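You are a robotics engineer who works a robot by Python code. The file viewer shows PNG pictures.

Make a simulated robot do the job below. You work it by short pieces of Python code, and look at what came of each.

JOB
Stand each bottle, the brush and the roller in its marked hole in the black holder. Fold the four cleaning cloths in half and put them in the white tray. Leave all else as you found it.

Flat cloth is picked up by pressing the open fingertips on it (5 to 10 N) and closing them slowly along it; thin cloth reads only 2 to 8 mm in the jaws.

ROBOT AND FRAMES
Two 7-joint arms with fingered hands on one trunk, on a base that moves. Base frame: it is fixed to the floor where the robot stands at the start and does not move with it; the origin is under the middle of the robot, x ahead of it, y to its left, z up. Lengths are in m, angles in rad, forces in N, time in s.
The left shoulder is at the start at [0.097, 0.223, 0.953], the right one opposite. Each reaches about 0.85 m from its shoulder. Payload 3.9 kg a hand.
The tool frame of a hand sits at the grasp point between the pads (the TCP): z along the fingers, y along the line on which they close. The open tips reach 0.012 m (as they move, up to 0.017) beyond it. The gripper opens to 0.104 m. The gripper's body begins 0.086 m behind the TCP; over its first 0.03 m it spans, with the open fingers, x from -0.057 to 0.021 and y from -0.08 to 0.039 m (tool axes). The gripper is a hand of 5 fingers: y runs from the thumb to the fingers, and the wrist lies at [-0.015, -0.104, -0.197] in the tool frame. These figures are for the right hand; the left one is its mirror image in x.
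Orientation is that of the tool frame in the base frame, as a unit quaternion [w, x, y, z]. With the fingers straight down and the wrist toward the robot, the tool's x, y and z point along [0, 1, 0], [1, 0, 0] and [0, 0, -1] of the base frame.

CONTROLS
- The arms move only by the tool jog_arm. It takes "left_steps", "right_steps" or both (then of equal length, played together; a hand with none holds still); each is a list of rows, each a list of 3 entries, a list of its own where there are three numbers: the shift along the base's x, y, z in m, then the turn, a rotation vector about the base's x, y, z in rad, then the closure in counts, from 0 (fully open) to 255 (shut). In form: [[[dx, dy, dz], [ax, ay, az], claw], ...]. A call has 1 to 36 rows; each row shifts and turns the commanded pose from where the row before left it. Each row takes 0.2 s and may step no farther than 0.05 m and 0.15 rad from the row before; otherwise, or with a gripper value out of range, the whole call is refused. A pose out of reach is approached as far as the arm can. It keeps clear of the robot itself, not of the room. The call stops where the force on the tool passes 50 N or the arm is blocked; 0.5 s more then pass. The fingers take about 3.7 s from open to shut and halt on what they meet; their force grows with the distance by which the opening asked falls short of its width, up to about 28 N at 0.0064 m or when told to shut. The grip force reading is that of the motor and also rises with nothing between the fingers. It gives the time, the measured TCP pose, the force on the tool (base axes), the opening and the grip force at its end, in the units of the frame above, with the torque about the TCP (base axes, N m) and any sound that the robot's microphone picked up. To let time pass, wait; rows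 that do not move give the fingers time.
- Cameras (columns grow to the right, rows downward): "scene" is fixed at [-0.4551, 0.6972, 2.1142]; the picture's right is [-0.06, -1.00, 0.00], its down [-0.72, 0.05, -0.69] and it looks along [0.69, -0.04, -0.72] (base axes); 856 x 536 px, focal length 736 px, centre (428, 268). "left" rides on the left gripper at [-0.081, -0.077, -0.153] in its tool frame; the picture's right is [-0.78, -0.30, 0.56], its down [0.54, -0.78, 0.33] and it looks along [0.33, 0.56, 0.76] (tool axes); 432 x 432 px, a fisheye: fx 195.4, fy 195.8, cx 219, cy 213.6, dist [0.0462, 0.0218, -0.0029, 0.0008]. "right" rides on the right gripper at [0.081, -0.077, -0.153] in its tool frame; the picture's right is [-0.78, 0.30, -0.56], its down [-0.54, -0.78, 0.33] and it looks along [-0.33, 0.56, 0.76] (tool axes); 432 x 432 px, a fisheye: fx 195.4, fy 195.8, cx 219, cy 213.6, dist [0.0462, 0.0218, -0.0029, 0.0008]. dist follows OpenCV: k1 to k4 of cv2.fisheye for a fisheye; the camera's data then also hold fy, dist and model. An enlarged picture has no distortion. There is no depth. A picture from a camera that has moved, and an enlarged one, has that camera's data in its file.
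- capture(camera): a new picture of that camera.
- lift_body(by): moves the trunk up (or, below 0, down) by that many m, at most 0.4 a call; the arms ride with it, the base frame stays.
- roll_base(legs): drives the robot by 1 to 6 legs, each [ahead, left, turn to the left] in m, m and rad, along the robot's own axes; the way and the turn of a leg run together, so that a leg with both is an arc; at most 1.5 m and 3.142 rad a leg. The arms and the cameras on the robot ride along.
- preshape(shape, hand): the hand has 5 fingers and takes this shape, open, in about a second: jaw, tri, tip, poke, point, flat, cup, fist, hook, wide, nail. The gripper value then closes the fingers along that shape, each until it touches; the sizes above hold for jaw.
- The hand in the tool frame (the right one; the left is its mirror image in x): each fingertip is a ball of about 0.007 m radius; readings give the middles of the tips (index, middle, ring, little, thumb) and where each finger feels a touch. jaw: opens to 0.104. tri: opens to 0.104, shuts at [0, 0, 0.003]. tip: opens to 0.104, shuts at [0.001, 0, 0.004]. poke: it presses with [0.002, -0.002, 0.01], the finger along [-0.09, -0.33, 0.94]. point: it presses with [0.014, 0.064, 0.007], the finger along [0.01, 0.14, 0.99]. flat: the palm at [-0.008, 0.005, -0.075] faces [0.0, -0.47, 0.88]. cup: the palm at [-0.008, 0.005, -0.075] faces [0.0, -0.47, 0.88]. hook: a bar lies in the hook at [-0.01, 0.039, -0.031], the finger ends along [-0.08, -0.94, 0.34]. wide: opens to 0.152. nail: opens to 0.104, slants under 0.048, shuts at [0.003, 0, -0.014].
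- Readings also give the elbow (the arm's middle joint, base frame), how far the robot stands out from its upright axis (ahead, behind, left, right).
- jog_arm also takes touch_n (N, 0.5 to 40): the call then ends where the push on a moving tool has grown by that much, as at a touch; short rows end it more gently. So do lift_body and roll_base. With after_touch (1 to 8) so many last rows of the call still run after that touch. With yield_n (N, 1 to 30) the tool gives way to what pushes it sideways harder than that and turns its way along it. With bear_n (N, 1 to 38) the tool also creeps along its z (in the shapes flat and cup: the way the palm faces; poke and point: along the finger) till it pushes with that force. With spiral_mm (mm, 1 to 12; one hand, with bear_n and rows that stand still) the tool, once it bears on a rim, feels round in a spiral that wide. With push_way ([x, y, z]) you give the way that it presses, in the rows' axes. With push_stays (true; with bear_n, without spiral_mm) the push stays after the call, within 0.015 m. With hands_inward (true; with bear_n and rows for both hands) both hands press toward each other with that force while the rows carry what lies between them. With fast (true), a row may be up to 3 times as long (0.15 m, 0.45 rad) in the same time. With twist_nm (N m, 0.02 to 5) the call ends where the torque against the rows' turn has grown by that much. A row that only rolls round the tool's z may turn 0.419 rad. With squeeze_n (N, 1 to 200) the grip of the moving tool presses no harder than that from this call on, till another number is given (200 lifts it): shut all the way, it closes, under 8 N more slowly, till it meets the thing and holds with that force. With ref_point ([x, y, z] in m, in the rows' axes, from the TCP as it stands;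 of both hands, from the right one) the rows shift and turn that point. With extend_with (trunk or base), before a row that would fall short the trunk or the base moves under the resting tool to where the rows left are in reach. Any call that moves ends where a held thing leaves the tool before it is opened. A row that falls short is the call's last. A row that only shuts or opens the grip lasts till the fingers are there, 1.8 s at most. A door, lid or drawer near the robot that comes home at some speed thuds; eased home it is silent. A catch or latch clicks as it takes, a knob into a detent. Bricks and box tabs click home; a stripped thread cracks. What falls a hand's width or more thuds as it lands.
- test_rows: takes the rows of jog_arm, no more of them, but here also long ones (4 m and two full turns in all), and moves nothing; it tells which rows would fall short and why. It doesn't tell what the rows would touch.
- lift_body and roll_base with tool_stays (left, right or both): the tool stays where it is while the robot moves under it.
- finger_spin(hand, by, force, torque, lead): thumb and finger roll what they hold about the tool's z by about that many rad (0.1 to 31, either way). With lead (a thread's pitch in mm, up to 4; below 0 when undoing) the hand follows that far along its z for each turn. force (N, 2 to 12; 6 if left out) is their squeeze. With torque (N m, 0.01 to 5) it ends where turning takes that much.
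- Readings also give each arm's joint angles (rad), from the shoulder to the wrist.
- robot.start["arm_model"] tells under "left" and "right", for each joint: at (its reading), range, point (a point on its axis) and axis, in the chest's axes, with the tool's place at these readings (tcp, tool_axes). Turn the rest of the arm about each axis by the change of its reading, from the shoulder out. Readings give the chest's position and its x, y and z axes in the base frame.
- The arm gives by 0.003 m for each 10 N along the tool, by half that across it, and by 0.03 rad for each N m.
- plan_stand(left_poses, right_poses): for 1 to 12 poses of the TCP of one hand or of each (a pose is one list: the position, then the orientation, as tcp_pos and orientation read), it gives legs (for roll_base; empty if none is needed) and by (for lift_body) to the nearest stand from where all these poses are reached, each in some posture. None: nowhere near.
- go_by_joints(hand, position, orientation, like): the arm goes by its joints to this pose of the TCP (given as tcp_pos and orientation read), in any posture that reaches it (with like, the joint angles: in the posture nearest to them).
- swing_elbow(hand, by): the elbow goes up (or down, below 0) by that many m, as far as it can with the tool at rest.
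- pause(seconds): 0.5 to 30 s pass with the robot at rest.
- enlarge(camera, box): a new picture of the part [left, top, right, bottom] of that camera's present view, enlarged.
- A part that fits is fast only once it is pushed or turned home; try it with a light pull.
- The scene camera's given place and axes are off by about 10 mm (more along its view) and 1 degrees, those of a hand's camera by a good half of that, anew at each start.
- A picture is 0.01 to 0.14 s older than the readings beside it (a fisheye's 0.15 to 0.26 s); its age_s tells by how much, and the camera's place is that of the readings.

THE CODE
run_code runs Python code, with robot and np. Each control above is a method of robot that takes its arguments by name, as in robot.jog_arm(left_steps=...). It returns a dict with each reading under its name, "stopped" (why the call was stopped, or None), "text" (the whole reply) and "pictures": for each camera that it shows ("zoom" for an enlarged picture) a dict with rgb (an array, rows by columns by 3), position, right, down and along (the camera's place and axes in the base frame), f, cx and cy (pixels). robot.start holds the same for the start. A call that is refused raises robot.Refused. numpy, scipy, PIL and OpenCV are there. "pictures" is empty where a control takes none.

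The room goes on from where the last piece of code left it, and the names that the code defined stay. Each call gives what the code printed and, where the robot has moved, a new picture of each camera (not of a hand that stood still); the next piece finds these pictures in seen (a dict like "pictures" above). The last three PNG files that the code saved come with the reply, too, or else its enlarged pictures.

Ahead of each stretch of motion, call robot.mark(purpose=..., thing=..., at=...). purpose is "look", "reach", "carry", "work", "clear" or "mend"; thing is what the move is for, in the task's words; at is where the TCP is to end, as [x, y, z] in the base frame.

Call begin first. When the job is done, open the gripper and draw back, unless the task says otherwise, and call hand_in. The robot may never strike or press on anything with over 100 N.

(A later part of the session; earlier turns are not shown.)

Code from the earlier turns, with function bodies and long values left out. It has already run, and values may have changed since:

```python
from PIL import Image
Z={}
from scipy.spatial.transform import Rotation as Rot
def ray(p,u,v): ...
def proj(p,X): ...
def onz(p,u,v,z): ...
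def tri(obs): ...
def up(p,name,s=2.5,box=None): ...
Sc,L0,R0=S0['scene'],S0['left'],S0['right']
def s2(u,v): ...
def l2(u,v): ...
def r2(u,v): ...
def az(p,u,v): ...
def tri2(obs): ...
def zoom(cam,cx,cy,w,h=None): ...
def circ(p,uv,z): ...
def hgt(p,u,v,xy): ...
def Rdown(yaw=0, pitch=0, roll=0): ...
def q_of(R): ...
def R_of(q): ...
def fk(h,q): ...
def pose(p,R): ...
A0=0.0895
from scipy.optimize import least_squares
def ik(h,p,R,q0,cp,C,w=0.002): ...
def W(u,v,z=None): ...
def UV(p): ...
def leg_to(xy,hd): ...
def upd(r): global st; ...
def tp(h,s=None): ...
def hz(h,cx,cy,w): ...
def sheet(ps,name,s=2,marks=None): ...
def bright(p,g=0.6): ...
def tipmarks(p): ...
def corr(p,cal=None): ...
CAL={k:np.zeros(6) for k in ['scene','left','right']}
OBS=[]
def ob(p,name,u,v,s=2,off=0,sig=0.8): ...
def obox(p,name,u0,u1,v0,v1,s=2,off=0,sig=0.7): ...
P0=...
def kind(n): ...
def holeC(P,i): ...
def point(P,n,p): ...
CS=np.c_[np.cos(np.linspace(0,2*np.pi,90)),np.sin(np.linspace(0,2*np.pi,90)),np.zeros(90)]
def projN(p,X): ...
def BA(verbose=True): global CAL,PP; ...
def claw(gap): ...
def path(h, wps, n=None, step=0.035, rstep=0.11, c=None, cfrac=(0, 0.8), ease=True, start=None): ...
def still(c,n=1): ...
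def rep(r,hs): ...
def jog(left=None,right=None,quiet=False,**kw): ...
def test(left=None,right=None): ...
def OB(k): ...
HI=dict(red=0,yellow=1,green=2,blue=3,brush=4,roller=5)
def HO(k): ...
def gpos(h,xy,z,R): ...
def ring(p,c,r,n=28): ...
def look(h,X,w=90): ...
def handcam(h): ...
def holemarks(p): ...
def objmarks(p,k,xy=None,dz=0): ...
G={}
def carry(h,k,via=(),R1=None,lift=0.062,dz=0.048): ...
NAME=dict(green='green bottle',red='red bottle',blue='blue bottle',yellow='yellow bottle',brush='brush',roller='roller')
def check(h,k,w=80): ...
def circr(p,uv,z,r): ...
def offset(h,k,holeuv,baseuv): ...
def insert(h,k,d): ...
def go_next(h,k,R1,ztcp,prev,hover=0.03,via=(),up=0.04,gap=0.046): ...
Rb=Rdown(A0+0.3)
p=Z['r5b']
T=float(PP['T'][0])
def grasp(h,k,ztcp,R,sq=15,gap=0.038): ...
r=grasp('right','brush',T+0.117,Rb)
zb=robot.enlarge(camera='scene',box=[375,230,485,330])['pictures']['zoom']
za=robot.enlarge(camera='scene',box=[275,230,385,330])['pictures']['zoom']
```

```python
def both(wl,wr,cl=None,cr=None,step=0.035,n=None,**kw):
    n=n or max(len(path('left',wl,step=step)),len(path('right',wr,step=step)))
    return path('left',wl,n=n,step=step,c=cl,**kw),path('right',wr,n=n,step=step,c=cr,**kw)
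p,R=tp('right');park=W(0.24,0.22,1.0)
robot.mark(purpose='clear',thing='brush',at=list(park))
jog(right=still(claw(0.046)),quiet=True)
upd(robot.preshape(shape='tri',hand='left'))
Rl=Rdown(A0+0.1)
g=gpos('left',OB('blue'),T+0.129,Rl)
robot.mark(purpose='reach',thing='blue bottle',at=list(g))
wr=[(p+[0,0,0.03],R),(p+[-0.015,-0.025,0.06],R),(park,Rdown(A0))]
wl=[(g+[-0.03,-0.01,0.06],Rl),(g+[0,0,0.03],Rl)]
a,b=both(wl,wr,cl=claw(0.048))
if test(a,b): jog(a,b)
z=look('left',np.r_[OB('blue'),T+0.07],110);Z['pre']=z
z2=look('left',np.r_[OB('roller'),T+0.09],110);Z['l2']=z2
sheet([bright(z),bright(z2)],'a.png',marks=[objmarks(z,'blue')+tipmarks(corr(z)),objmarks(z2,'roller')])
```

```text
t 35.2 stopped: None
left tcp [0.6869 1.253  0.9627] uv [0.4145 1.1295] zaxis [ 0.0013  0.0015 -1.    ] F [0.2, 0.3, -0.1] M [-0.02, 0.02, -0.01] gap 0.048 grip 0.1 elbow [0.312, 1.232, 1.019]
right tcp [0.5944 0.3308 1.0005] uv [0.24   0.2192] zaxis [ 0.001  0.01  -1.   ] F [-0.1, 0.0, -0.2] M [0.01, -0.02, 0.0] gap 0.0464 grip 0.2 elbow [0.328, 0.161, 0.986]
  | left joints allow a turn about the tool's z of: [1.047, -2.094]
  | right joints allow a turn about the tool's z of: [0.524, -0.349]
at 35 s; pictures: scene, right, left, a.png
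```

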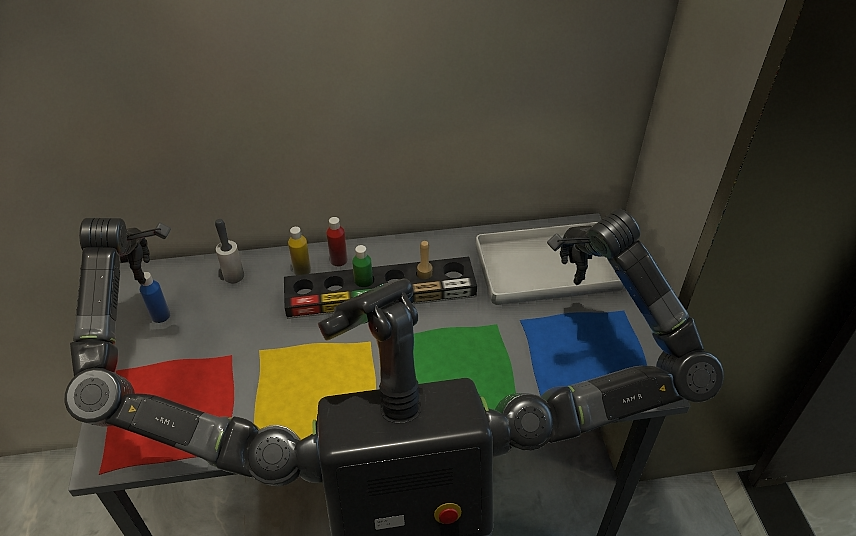

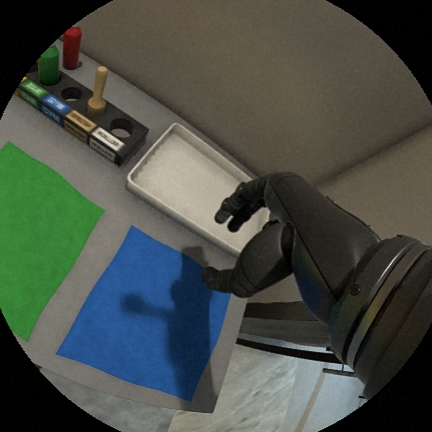

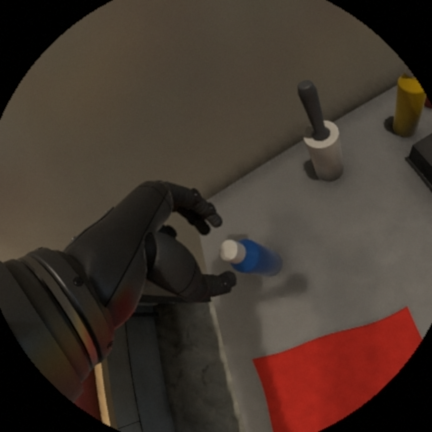

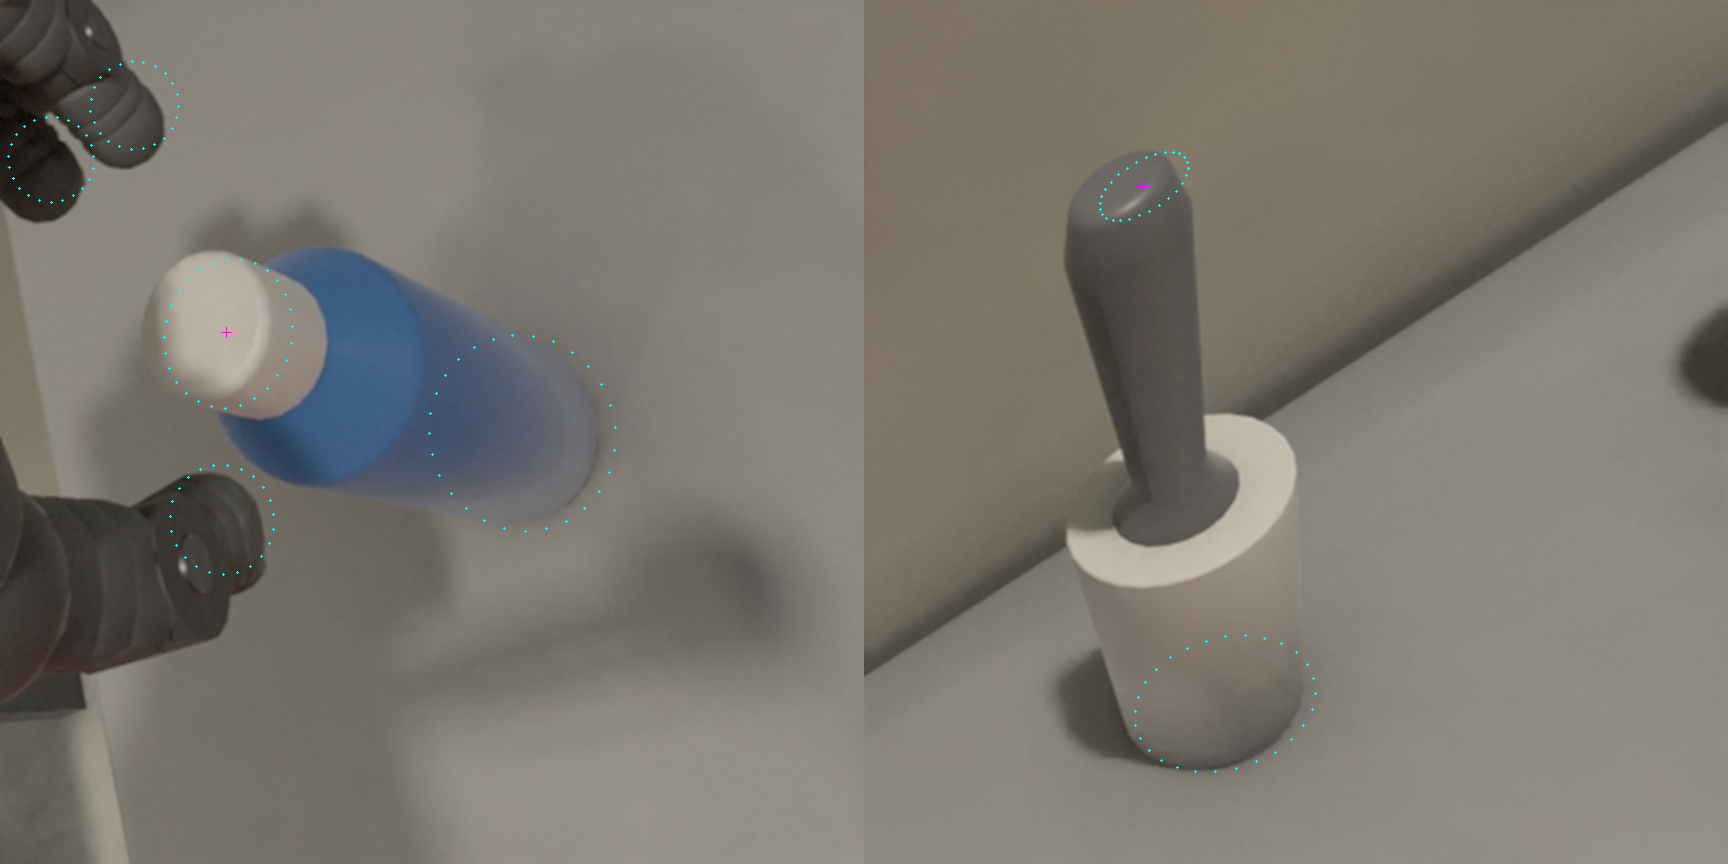

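```python
def pk(p): return 'pe_%s_%d_%d_%d'%((p['hand'],)+tuple(np.round(p['tp'][0]*1e4))) if 'hand' in p else None
def perr(q,e):
    q=dict(q);Rm=Rot.from_rotvec(e[3:]).as_matrix();t=q['tp'][0]
    q['position']=t+Rm@(q['position']-t)+e[:3]
    for k in ['right','down','along']: q[k]=Rm@q[k]
    return q
def BA(verbose=True):
    global CAL,PP,T
    for p,n,k,d,s in OBS:
        if n.startswith('c_') and n not in P0: P0[n]=list(onz(p,*d,0.79)[:2])
        if pk(p) and pk(p) not in P0: P0[pk(p)]=[0]*6
    keys=list(P0);x0=np.concatenate([P0[k] for k in keys]).astype(float);ix=np.cumsum([0]+[len(P0[k]) for k in keys])
    PK={id(o[0]):pk(o[0]) for o in OBS}
    def un(x): return {k:x[ix[i]:ix[i+1]] for i,k in enumerate(keys)}
    def res(x,parts=False):
        P=un(x);cal={k:P['cal_'+k] for k in CAL};out=[];cache={}
        for p,n,k,d,s in OBS:
            if id(p) not in cache:
                q0=corr(p,cal);cache[id(p)]=(q0,perr(q0,P[PK[id(p)]]) if PK[id(p)] else q0)
            q=cache[id(p)][0 if n.startswith('tip') else 1]
            if k=='pt': e=(proj(q,point(P,n,p))-d)/s
            elif k=='box':
                i=int(n[4]);uv=projN(q,holeC(P,i)+CS*P['hr'][{4:1,5:2}.get(i,0)])
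                e=(np.array([uv[:,0].min(),uv[:,0].max(),uv[:,1].min(),uv[:,1].max()])-d)/s
            elif k=='rim': e=np.array([np.linalg.norm(onz(q,u,v,P['T'][0]+0.001)[:2]-P['o_'+n[5:]])-P['br'][kind(n[5:])] for u,v in d])/s
            elif k=='prior': e=(P[n]-d)/s
            out.append(e)
        if parts: return out
        out+=[cal['scene']/np.array([.01,.01,.01,.015,.015,.015]),cal['left']/np.array([.004]*3+[.008]*3),cal['right']/np.array([.004]*3+[.008]*3)]
        out+=[P[k]/np.array([.001]*3+[.004]*3) for k in keys if k.startswith('pe_')]
        return np.concatenate(out)
    s=least_squares(res,x0,x_scale=0.001,loss='soft_l1',f_scale=2,max_nfev=15)
    PP=un(s.x);CAL={k:PP['cal_'+k] for k in CAL};T=float(PP['T'][0])
    for k in keys: P0[k]=list(PP[k])
    if verbose:
        print('cost',s.cost,len(s.fun))
        for k in keys:
            if not k.startswith('c_'): print(k,PP[k])
        for o,e in zip(OBS,res(s.x,True)):
            if np.abs(e).max()>2.5: print('big',o[0].get('hand'),o[1],e)
p=Z['pre'];ob(p,'top_blue',208,323,sig=1.2)
for n,u,v in [('tip0',121,122),('tip1',42,178),('tip4',212,530)]: ob(p,n,u,v,sig=2)
OBS.append((p,'base_blue','rim',[(u/2,v/2) for u,v in [(585,385),(597,440),(583,485),(550,515)]],0.0007))
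p=Z['l2'];ob(p,'top_roller',1125,186,off=864,sig=2)
OBS.append((p,'base_roller','rim',[((u-864)/2,v/2) for u,v in [(1132,738),(1165,763),(1210,768),(1260,752),(1297,712)]],0.0007))
BA()
```

```text
cost 58.94241619851906 382
T [0.7991]
hh [0.0385]
H [0.1356 0.1833 0.1326]
holder [0.7306 0.9204 0.0933 0.0721]
hr [0.0239 0.02   0.0269]
br [0.022  0.0247 0.0175]
o_blue [0.6913 1.2534]
o_roller [0.8102 1.0988]
o_yellow [0.8222 0.9329]
o_red [0.8508 0.8434]
o_brush [0.8556 0.7493]
o_green [0.64  0.647]
hFL [0.766  0.9688]
hNL [0.6667 0.9597]
hFR [0.8082 0.5225]
hNR [0.7091 0.5119]
cal_scene [-0.0099 -0.0008 -0.0083 -0.0005 -0.0104  0.0049]
cal_left [-0.0056 -0.0033 -0.0052  0.0004  0.0087  0.    ]
cal_right [-0.0011 -0.0054 -0.0023  0.0053  0.0054 -0.0037]
pe_right_5706_7746_10319 [ 0.0004  0.0011 -0.0002  0.0011 -0.0012  0.0028]
pe_left_5096_11958_10444 [0.0001 0.0016 0.0002 0.002  0.0012 0.0023]
pe_left_4174_4650_10432 [-0.0002  0.0001  0.0002  0.0013 -0.0021  0.0008]
pe_right_4353_394_10315 [-0.     -0.0002  0.0004  0.0024 -0.0016 -0.0004]
pe_right_6401_6466_9623 [ 0.0004  0.0001 -0.0004 -0.0024  0.0004 -0.0001]
pe_right_7411_7766_9783 [ 0.0002 -0.0001  0.0002 -0.0004 -0.0003  0.0002]
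pe_right_8527_7491_9522 [-0.0012 -0.0001  0.0018  0.0016  0.0042  0.    ]
pe_right_7415_7800_9368 [ 0.0008 -0.0009 -0.0007 -0.0018 -0.0007 -0.0012]
pe_left_6869_12530_9627 [-0.0005 -0.0014 -0.0011 -0.0013  0.0007 -0.0001]
big right hFR [2.9271 2.8412]
at 35 s; pictures: none, as the robot has not moved
```

```python
def local(k,u,v,p=None):
    x=onz(corr(p or Z['pre']),u/2,v/2,T+PP['H'][kind(k)])[:2];print(k,'local',x,'model',PP['o_'+k]);LOC[k]=0.7*x+0.3*PP['o_'+k]
LOC={}
def OB(k): return np.array(LOC.get(k,PP['o_'+k]))
local('blue',208,323)
r=grasp('left','blue',T+0.130,Rl)
if 0.012<r['left_finger_gap']<0.026:
    carry('left','blue',via=[W(0.355,0.85),W(0.345,0.66),W(0.365,0.59)],R1=Rdown(A0-0.3));check('left','blue')
```

```text
blue local [0.6922 1.2556] model [0.6913 1.2534]
t 38.2 stopped: None
left tcp [0.6921 1.2549 0.9288] uv [0.4199 1.1309] zaxis [ 0.0013  0.0015 -1.    ] F [0.3, 0.1, 0.4] M [-0.03, 0.06, -0.02] gap 0.0179 grip 10.5 elbow [0.307, 1.235, 1.006]
  | left joints allow a turn about the tool's z of: [1.047, -2.094]
[[-0.0093, 0.0135, 0.0037], [0.0089, 0.0136, 0.0043], [0.0241, -0.0066, -0.061], [0.0362, -0.0077, -0.0663], [-0.0004, -0.018, 0.0036]]
t 44.7 stopped: None
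left tcp [0.751  0.7055 0.9768] uv [0.4294 0.5784] zaxis [ 0.0003  0.0028 -1.    ] F [0.3, 0.1, -1.8] M [-0.01, 0.03, -0.02] gap 0.0166 grip 14.8 elbow [0.5, 0.996, 1.101]
  | left joints allow a turn about the tool's z of: [1.571, -1.222]
base predicted [0.7507 0.7058 0.8471] hole [0.7507 0.7052 0.8376]
at 45 s; pictures: scene, left, a.png
```

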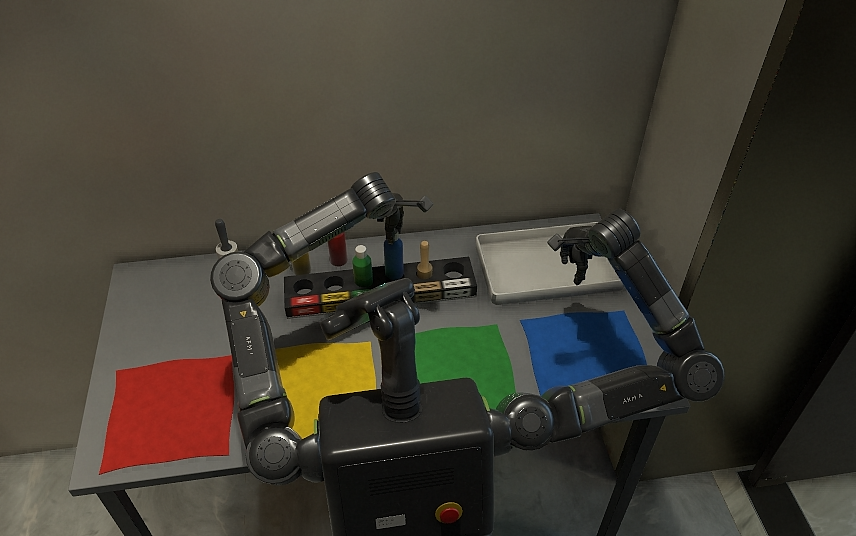

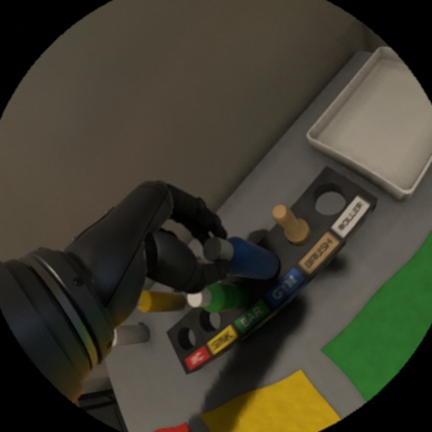

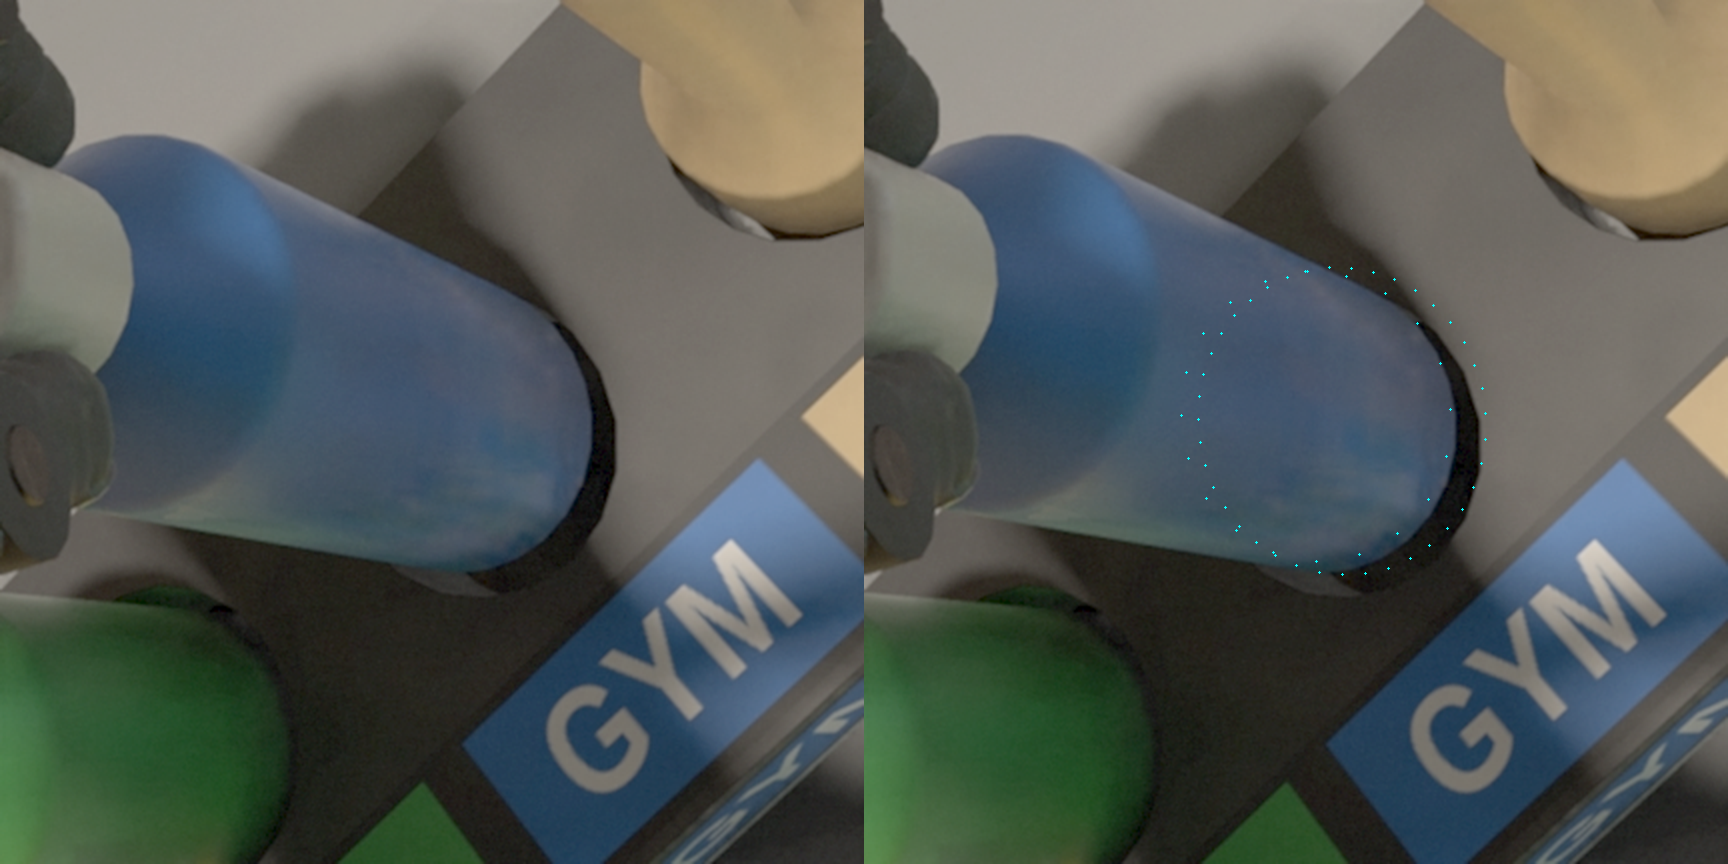

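```python
d=offset('left','blue',[(565,327),(598,372),(615,425),(612,485),(590,535),(550,575),(490,596),(430,586)],[(545,317),(575,355),(591,410),(587,465),(562,518),(520,555),(470,572)])
if np.linalg.norm(d)<0.006: insert('left','blue',d)
```

```text
hole [0.7488 0.7079] 0.0002654249893012141 base [0.7487 0.7058] 0.00019745361367857692 shift [0.     0.0022]
t 47.4 stopped: stopped in row 11 (left hand): the force on the tool changed by as much as was asked; the commanded pose now lies on the row's line, as far along as the tool got
left tcp [0.7517 0.7075 0.9345] uv [0.4303 0.5804] zaxis [-0.0025  0.0031 -1.    ] F [0.6, 0.1, -0.7] M [0.02, 0.1, -0.01] gap 0.0169 grip 15.1 elbow [0.507, 1.007, 1.079]
  | left joints allow a turn about the tool's z of: [1.745, -1.396]
  | stopped in row 11 (left hand): the force on the tool changed by as much as was asked; the commanded pose now lies on the row's line, as far along as the tool got
base height over table 0.005700757127799161
at 47 s; pictures: scene, left
```

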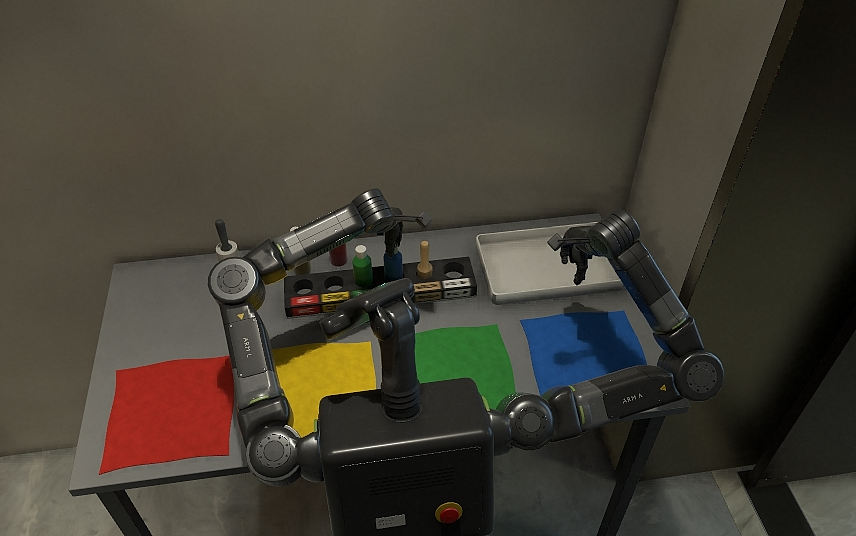

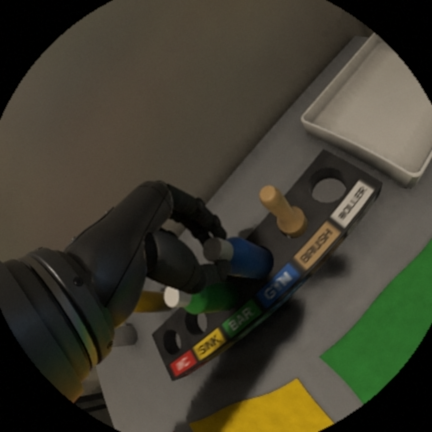

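```python
Ry=Rdown(A0-0.1)
z=go_next('left','yellow',Ry,T+0.130,'blue',hover=0.03,up=0.042)
sheet([bright(z)],'a.png',marks=[objmarks(z,'yellow')+tipmarks(corr(z))])
```

```text
t 51.6 stopped: None
left tcp [0.8223 0.9337 0.9587] uv [0.5208 0.7993] zaxis [-0.0028  0.     -1.    ] F [0.4, 0.2, 0.0] M [-0.01, 0.06, -0.02] gap 0.0456 grip 0.1 elbow [0.471, 1.101, 1.061]
  | left joints allow a turn about the tool's z of: [1.222, -1.571]
at 52 s; pictures: scene, left, a.png
```

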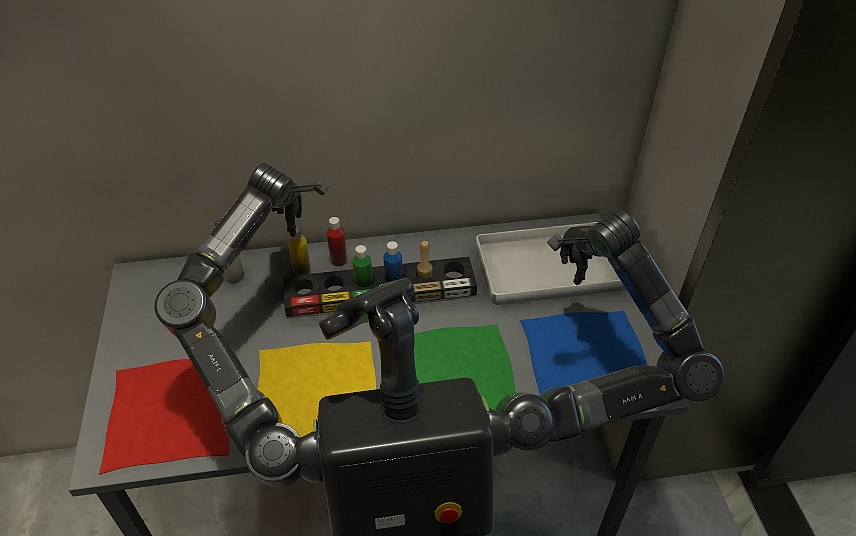

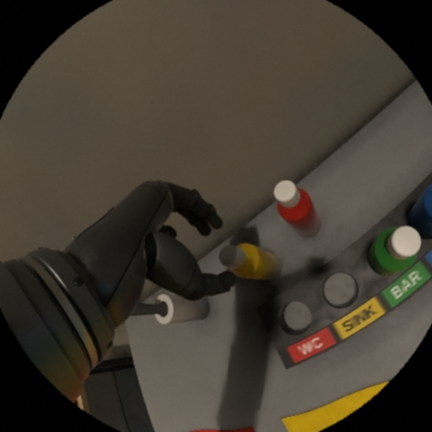

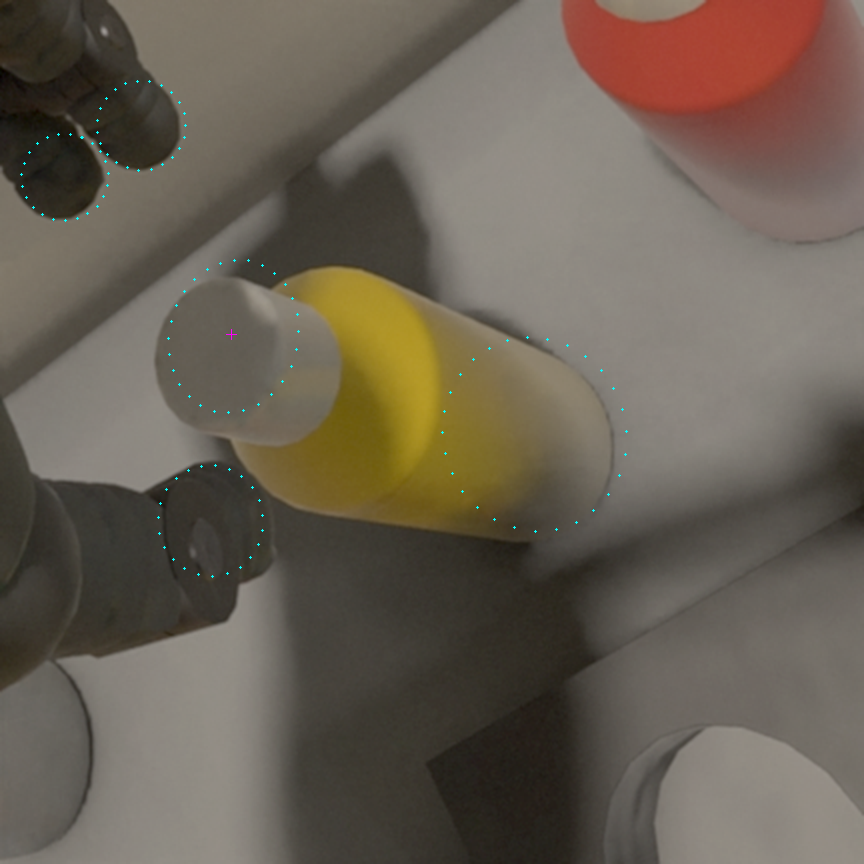

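```python
def local(k,u,v,p=None,w=0.9):
    x=onz(corr(p or Z['pre']),u/2,v/2,T+PP['H'][kind(k)])[:2];print(k,'local',x,'model',PP['o_'+k]);LOC[k]=w*x+(1-w)*PP['o_'+k]
local('yellow',219,352)
HOFF=np.array([-0.001,0.0025])
def HO(k): return holeC(PP,HI[k])[:2]+HOFF
r=grasp('left','yellow',T+0.130,Ry)
if 0.012<r['left_finger_gap']<0.026:
    carry('left','yellow',R1=Rdown(A0-0.15));check('left','yellow')
```

```text
yellow local [0.8207 0.936 ] model [0.8222 0.9329]
t 54.7 stopped: None
left tcp [0.8219 0.9352 0.929 ] uv [0.5206 0.8009] zaxis [ 0.0042  0.0014 -1.    ] F [0.4, 0.6, 0.2] M [-0.06, 0.11, -0.04] gap 0.017 grip 14.6 elbow [0.468, 1.111, 1.049]
  | left joints allow a turn about the tool's z of: [1.222, -1.571]
[[-0.0077, 0.0145, 0.0029], [0.0083, 0.0129, 0.0042], [0.0256, -0.0075, -0.0607], [0.0365, -0.0079, -0.0667], [-0.0006, -0.018, 0.0025]]
t 56.7 stopped: None
left tcp [0.737  0.8499 0.9774] uv [0.4284 0.7235] zaxis [-0.0028  0.0001 -1.    ] F [0.4, 0.3, -1.6] M [-0.03, 0.06, -0.02] gap 0.0167 grip 15.0 elbow [0.458, 1.104, 1.084]
  | left joints allow a turn about the tool's z of: [1.92, -1.92]
base predicted [0.7351 0.8503 0.8475] hole [0.7373 0.8487 0.8376]
at 57 s; pictures: scene, left, a.png
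```

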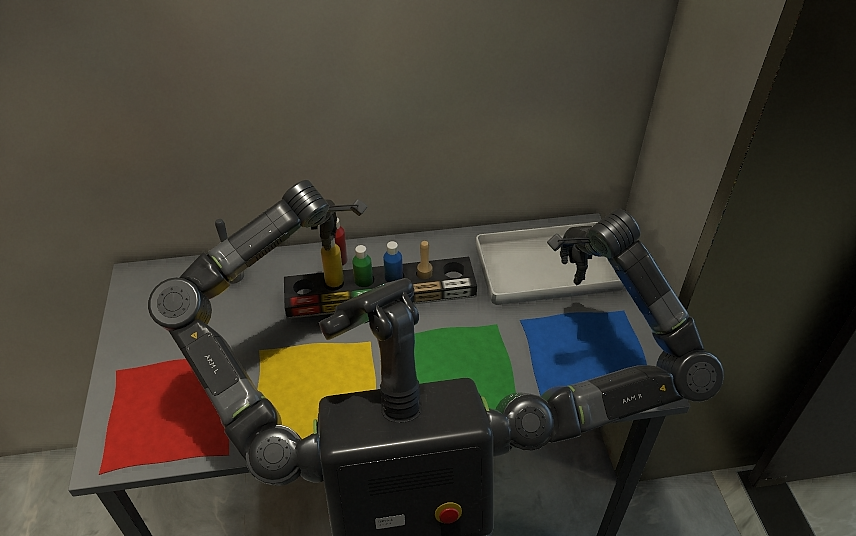

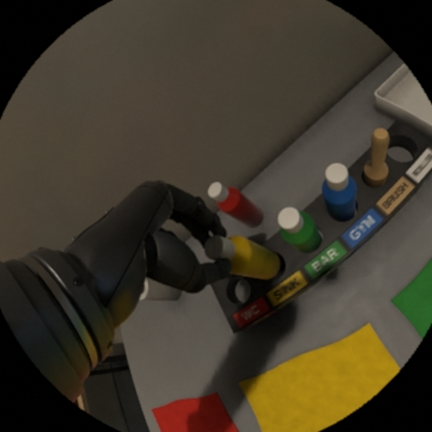

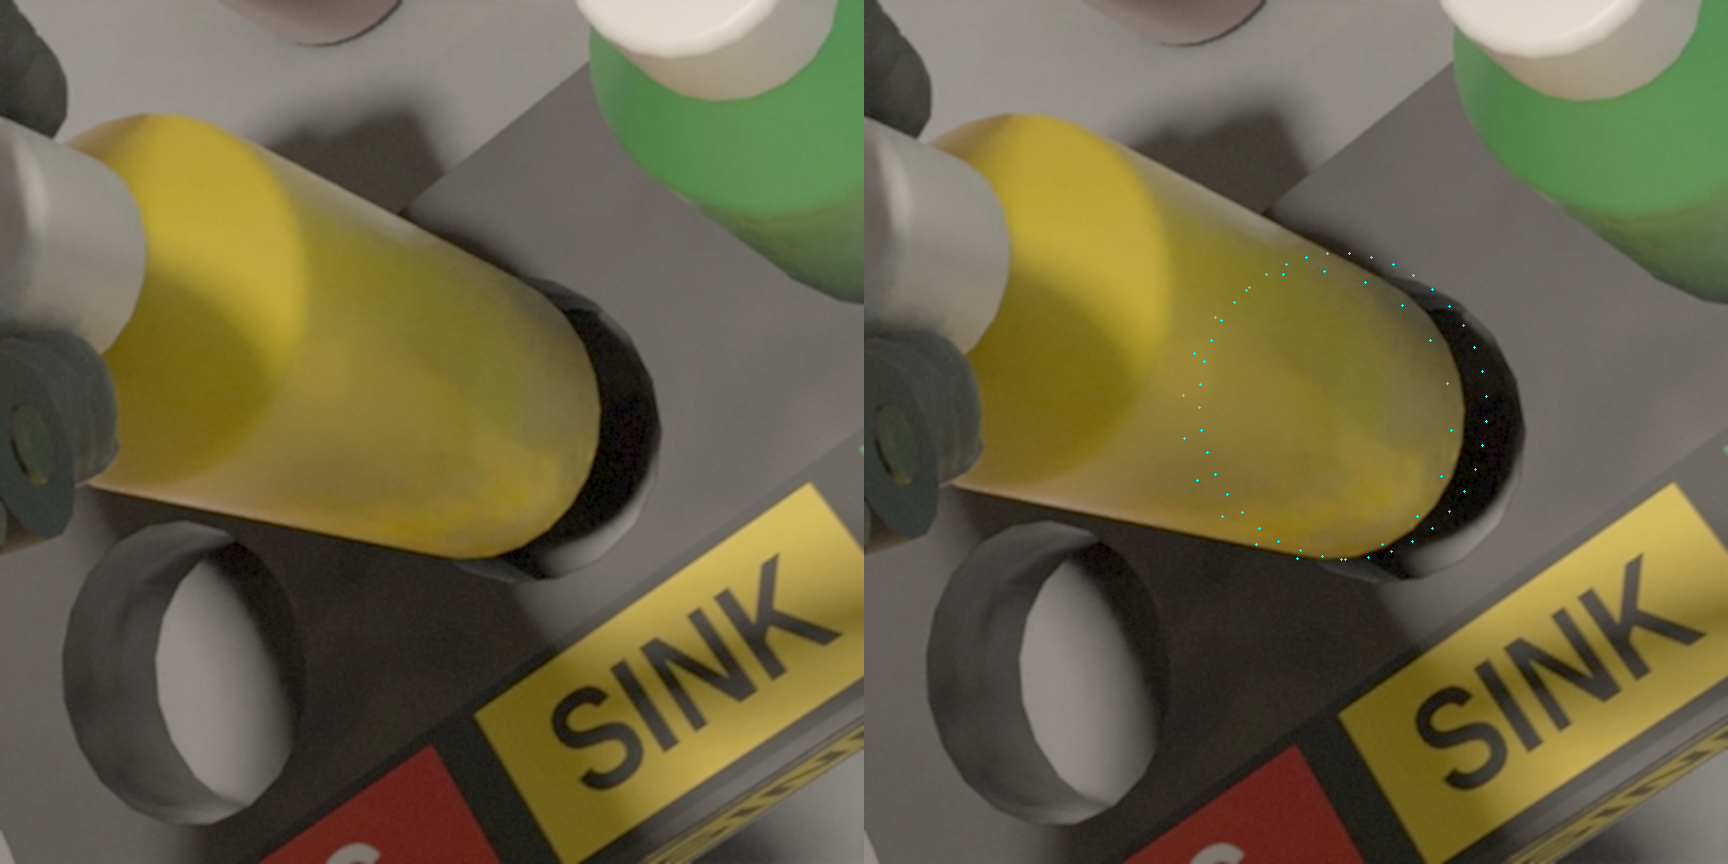

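```python
d=offset('left','yellow',[(545,280),(595,303),(630,340),(655,390),(661,435),(652,490),(625,540),(585,570),(540,579)],[(535,290),(575,328),(595,375),(600,415),(590,470),(560,520),(520,548),(470,558)])
def szoom(X,w=60,name='b.png'):
    c=proj(corr(Sc),X);z=zoom('scene',c[0],c[1],w);Z['sz']=z
    Image.fromarray(bright(z)['rgb']).save(name);return z
z=szoom(holeC(PP,1)+[0,0,0.02],100)
```

```text
hole [0.7313 0.8455] 0.0006783631354370066 base [0.7342 0.8481] 0.00019183697393284835 shift [-0.0028 -0.0026]
at 57 s; pictures: b.png
```

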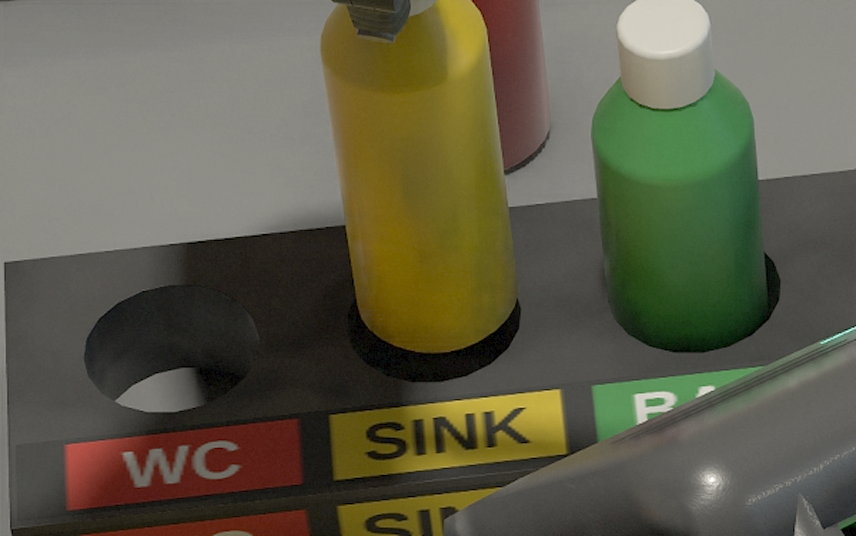

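```python
old=Z['chk'];print(old['age_s'],old['position'])
r=robot.capture(camera='left');print(r['text'][:300])
check('left','yellow');print(Z['chk']['age_s'],Z['chk']['position'],np.abs(old['rgb'].astype(int)-Z['chk']['rgb']).mean())
```

```text
0.241 [0.6557 0.7734 1.1298]
taken
base predicted [0.7351 0.8503 0.8475] hole [0.7373 0.8487 0.8376]
0.241 [0.6557 0.7734 1.1298] 7.073470364654778
at 57 s; pictures: a.png
```

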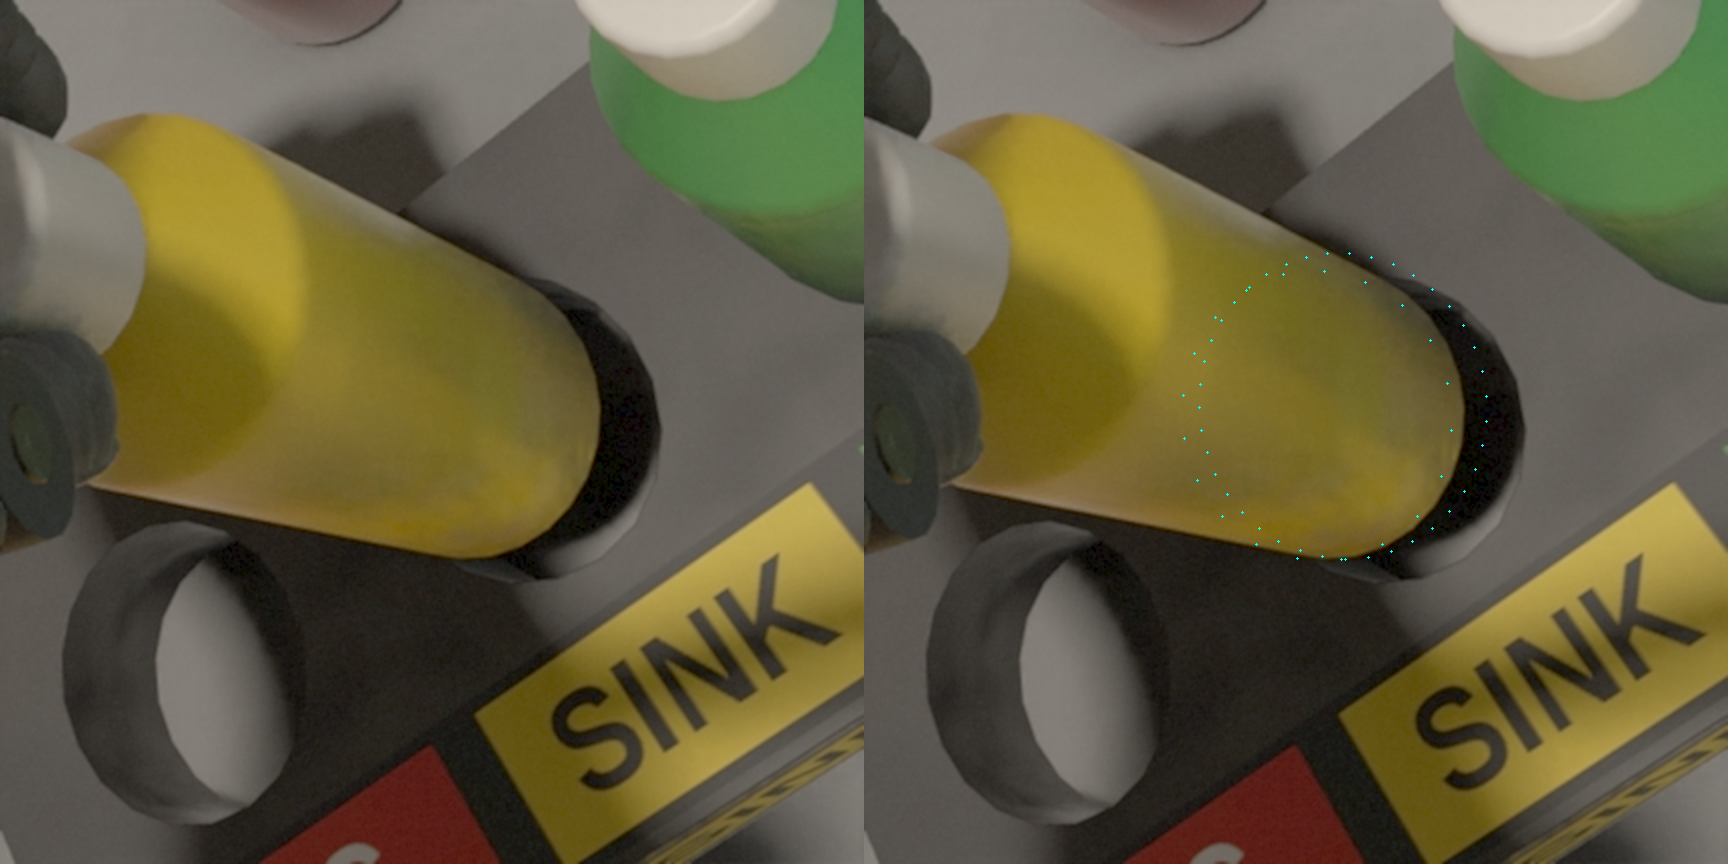

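```python
r=upd(robot.pause(seconds=0.5));rep(r,['left'])
check('left','yellow');print(Z['chk']['age_s'],Z['chk']['position'])
z=szoom(holeC(PP,1)+[0,0,0.02],100)
```

```text
t 57.2 stopped: None
left tcp [0.7373 0.8502 0.9768] uv [0.4287 0.7238] zaxis [-0.0015 -0.0014 -1.    ] F [0.4, 0.5, -1.6] M [-0.05, 0.05, -0.04] gap 0.0167 grip 14.9 elbow [0.458, 1.104, 1.083]
base predicted [0.7356 0.8505 0.8469] hole [0.7373 0.8487 0.8376]
0.248 [0.6561 0.7736 1.1293]
at 57 s; pictures: scene, a.png, b.png
```

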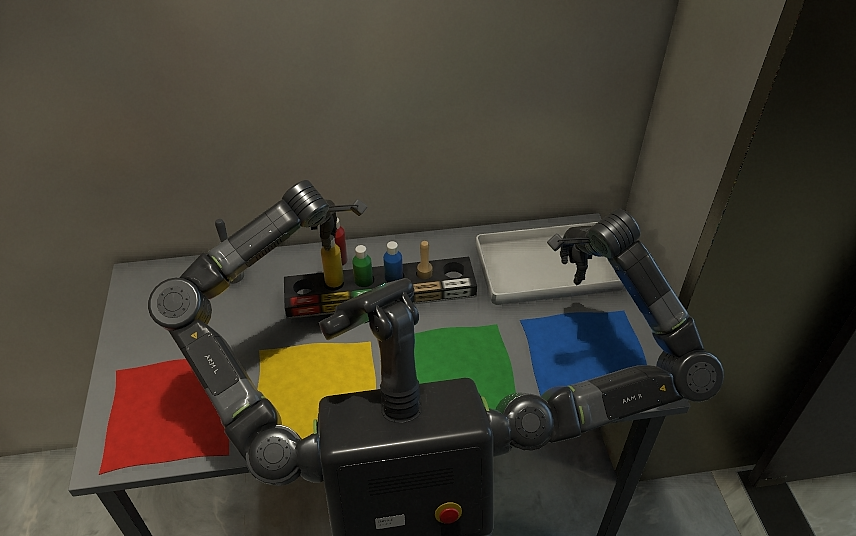

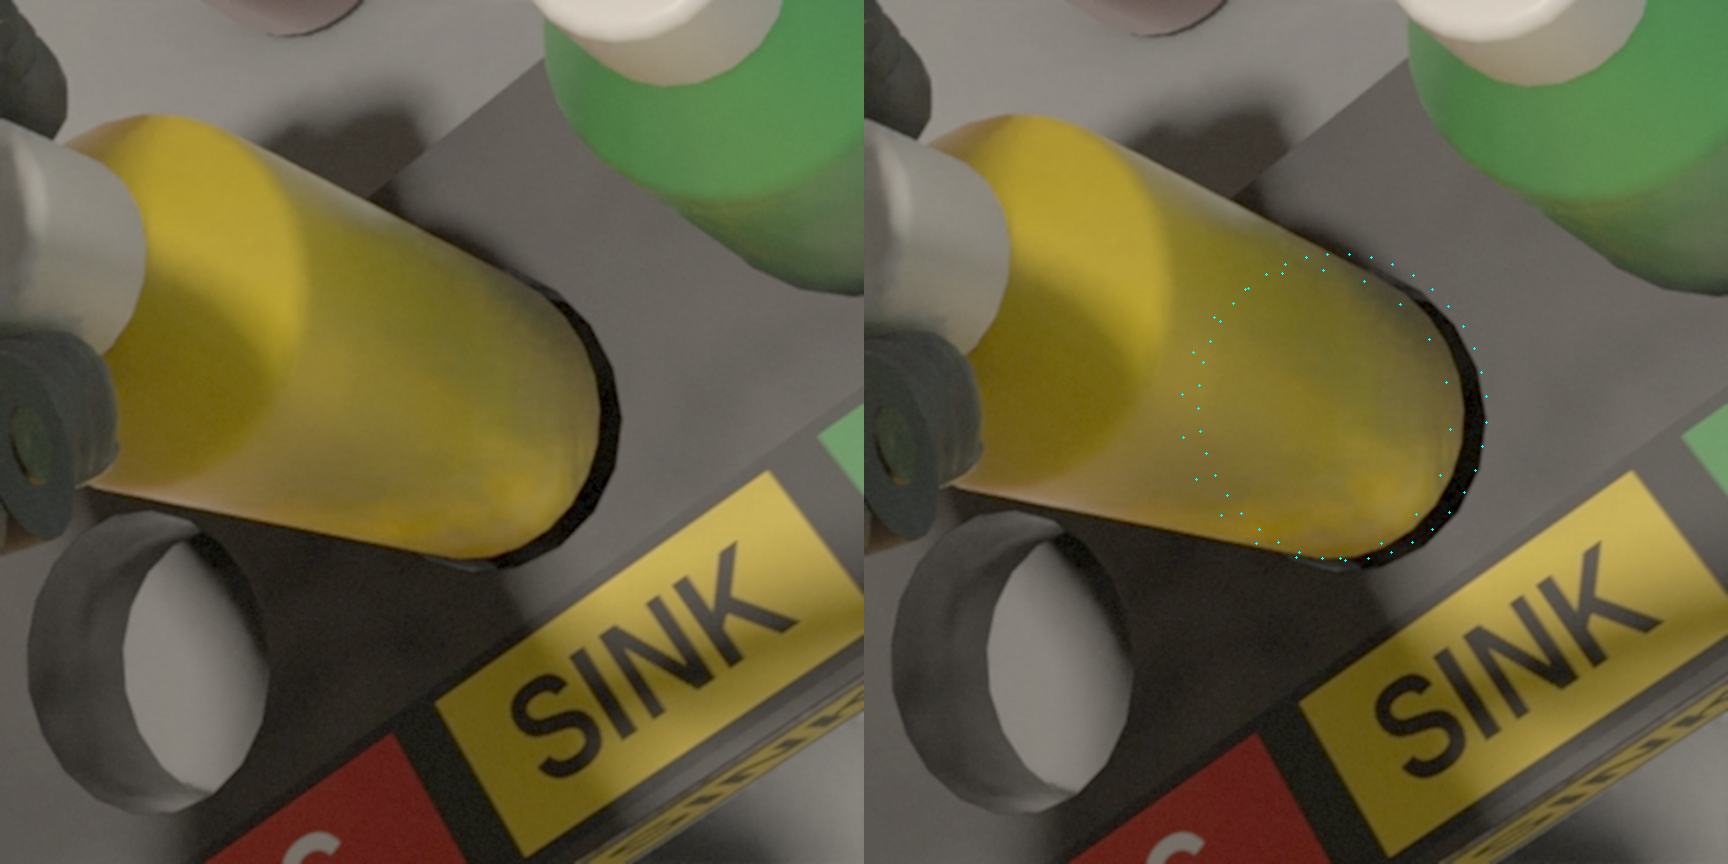

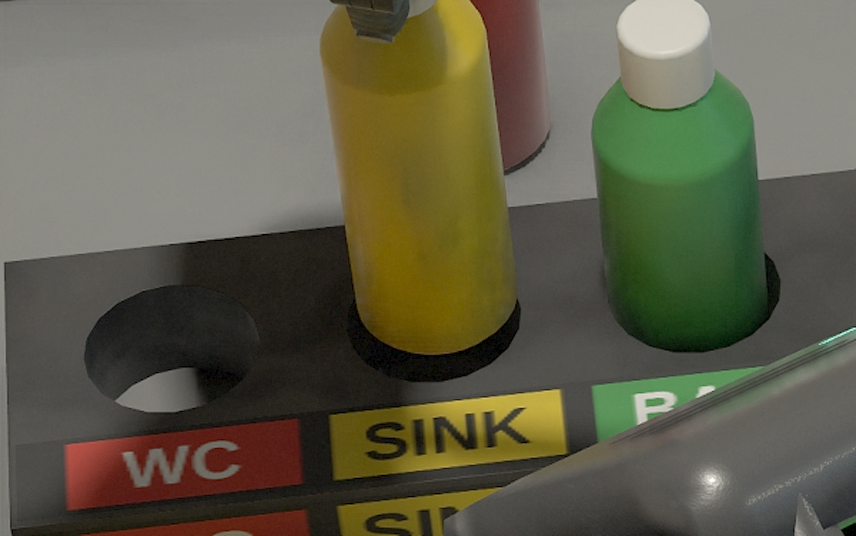

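```python
d=offset('left','yellow',[(555,292),(590,328),(612,372),(621,420),(614,468),(590,515),(550,552),(490,571)],[(535,290),(575,328),(595,375),(600,415),(590,470),(560,520),(520,548),(470,558)])
_path=path
def settle(rows): return rows+still(rows[-1][2],1)
import inspect
_jog=jog
def carry(h,k,via=(),R1=None,lift=0.062,dz=0.048):
    p,R=tp(h);R1=R if R1 is None else R1
    off=R.T@(p-np.r_[OB(k),T]);G[k]=off
    e=np.r_[HO(k),T+dz]+R1@off
    robot.mark(purpose='carry',thing=NAME[k],at=list(e-[0,0,dz-0.006]))
    pts=[p[:2]]+[np.array(v) for v in via]+[e[:2]]
    d0=pts[1]-pts[0];d0/=np.linalg.norm(d0);d1=pts[-1]-pts[-2];d1/=np.linalg.norm(d1)
    cum=np.r_[0,np.cumsum([np.linalg.norm(pts[i+1]-pts[i]) for i in range(len(pts)-1)])]
    rv=Rot.from_matrix(R1@R.T).as_rotvec()
    w=[(p+[0,0,0.03],R),(np.r_[p[:2]+d0*0.022,p[2]+lift],R)]
    for i,v in enumerate(via): w.append((np.r_[v,p[2]+lift+0.003],Rot.from_rotvec(rv*cum[i+1]/cum[-1]).as_matrix()@R))
    w+=[(np.r_[e[:2]-d1*0.02,p[2]+lift],R1),(e,R1)]
    rows=settle(path(h,w,step=0.03))
    if test(**{h:rows}): return jog(**{h:rows})
def go_next(h,k,R1,ztcp,prev,hover=0.03,via=(),up=0.04,gap=0.046):
    p,R=tp(h);g=gpos(h,OB(k),ztcp,R1)
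    robot.mark(purpose='clear',thing=NAME[prev],at=list(p+[0,0,up]))
    jog(**{h:still(claw(gap))},quiet=True)
    robot.mark(purpose='reach',thing=NAME[k],at=list(g))
    pts=[p[:2]]+[np.array(v[:2]) for v in via]+[g[:2]]
    d0=pts[1]-pts[0];d0/=np.linalg.norm(d0);d1=pts[-1]-pts[-2];d1/=np.linalg.norm(d1)
    zt=max(p[2]+up,g[2]+hover+0.012)
    Rm=Rot.from_rotvec(0.5*Rot.from_matrix(R1@R.T).as_rotvec()).as_matrix()@R
    w=[(p+[0,0,up*0.55],R),(np.r_[p[:2]+0.025*d0,p[2]+up],R)]+[(np.array(v),Rm) for v in via]+[(np.r_[g[:2]-0.035*d1,zt],R1),(g+[0,0,hover],R1)]
    rows=settle(path(h,w,step=0.032))
    if test(**{h:rows}): jog(**{h:rows})
    z=look(h,np.r_[OB(k),T+PP['H'][kind(k)]*0.55],110);Z['pre']=z
    sheet([bright(z)],'a.png',marks=[objmarks(z,k)+tipmarks(corr(z))])
    return z
def seated(h,k):
    p,R=tp(h);return (p-R@G[k])[2]-T<0.009
insert('left','yellow',d)
if seated('left','yellow'):
    Rr=Rdown(A0-0.2);z=go_next('left','red',Rr,T+0.130,'yellow',up=0.042)
```

```text
hole [0.7359 0.8499] 0.00012258145832602999 base [0.7344 0.8481] 0.00019341360169293498 shift [0.0015 0.0018]
t 59.9 stopped: stopped in row 11 (left hand): the force on the tool changed by as much as was asked; the commanded pose now lies on the row's line, as far along as the tool got
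left tcp [0.7388 0.8524 0.9353] uv [0.4304 0.7258] zaxis [-0.0015 -0.0014 -1.    ] F [0.3, 0.3, -0.5] M [-0.01, 0.07, -0.03] gap 0.0169 grip 14.9 elbow [0.46, 1.114, 1.066]
  | left joints allow a turn about the tool's z of: [2.094, -1.92]
  | stopped in row 11 (left hand): the force on the tool changed by as much as was asked; the commanded pose now lies on the row's line, as far along as the tool got
base height over table 0.006306833131117462
t 63.3 stopped: None
left tcp [0.8517 0.8428 0.9589] uv [0.542  0.7062] zaxis [-0.0015 -0.0013 -1.    ] F [0.4, 0.3, 0.0] M [-0.03, 0.06, -0.03] gap 0.0464 grip 0.1 elbow [0.5061, 1.03, 1.065]
  | left joints allow a turn about the tool's z of: [0.873, -1.047]
at 63 s; pictures: scene, left, a.png
```

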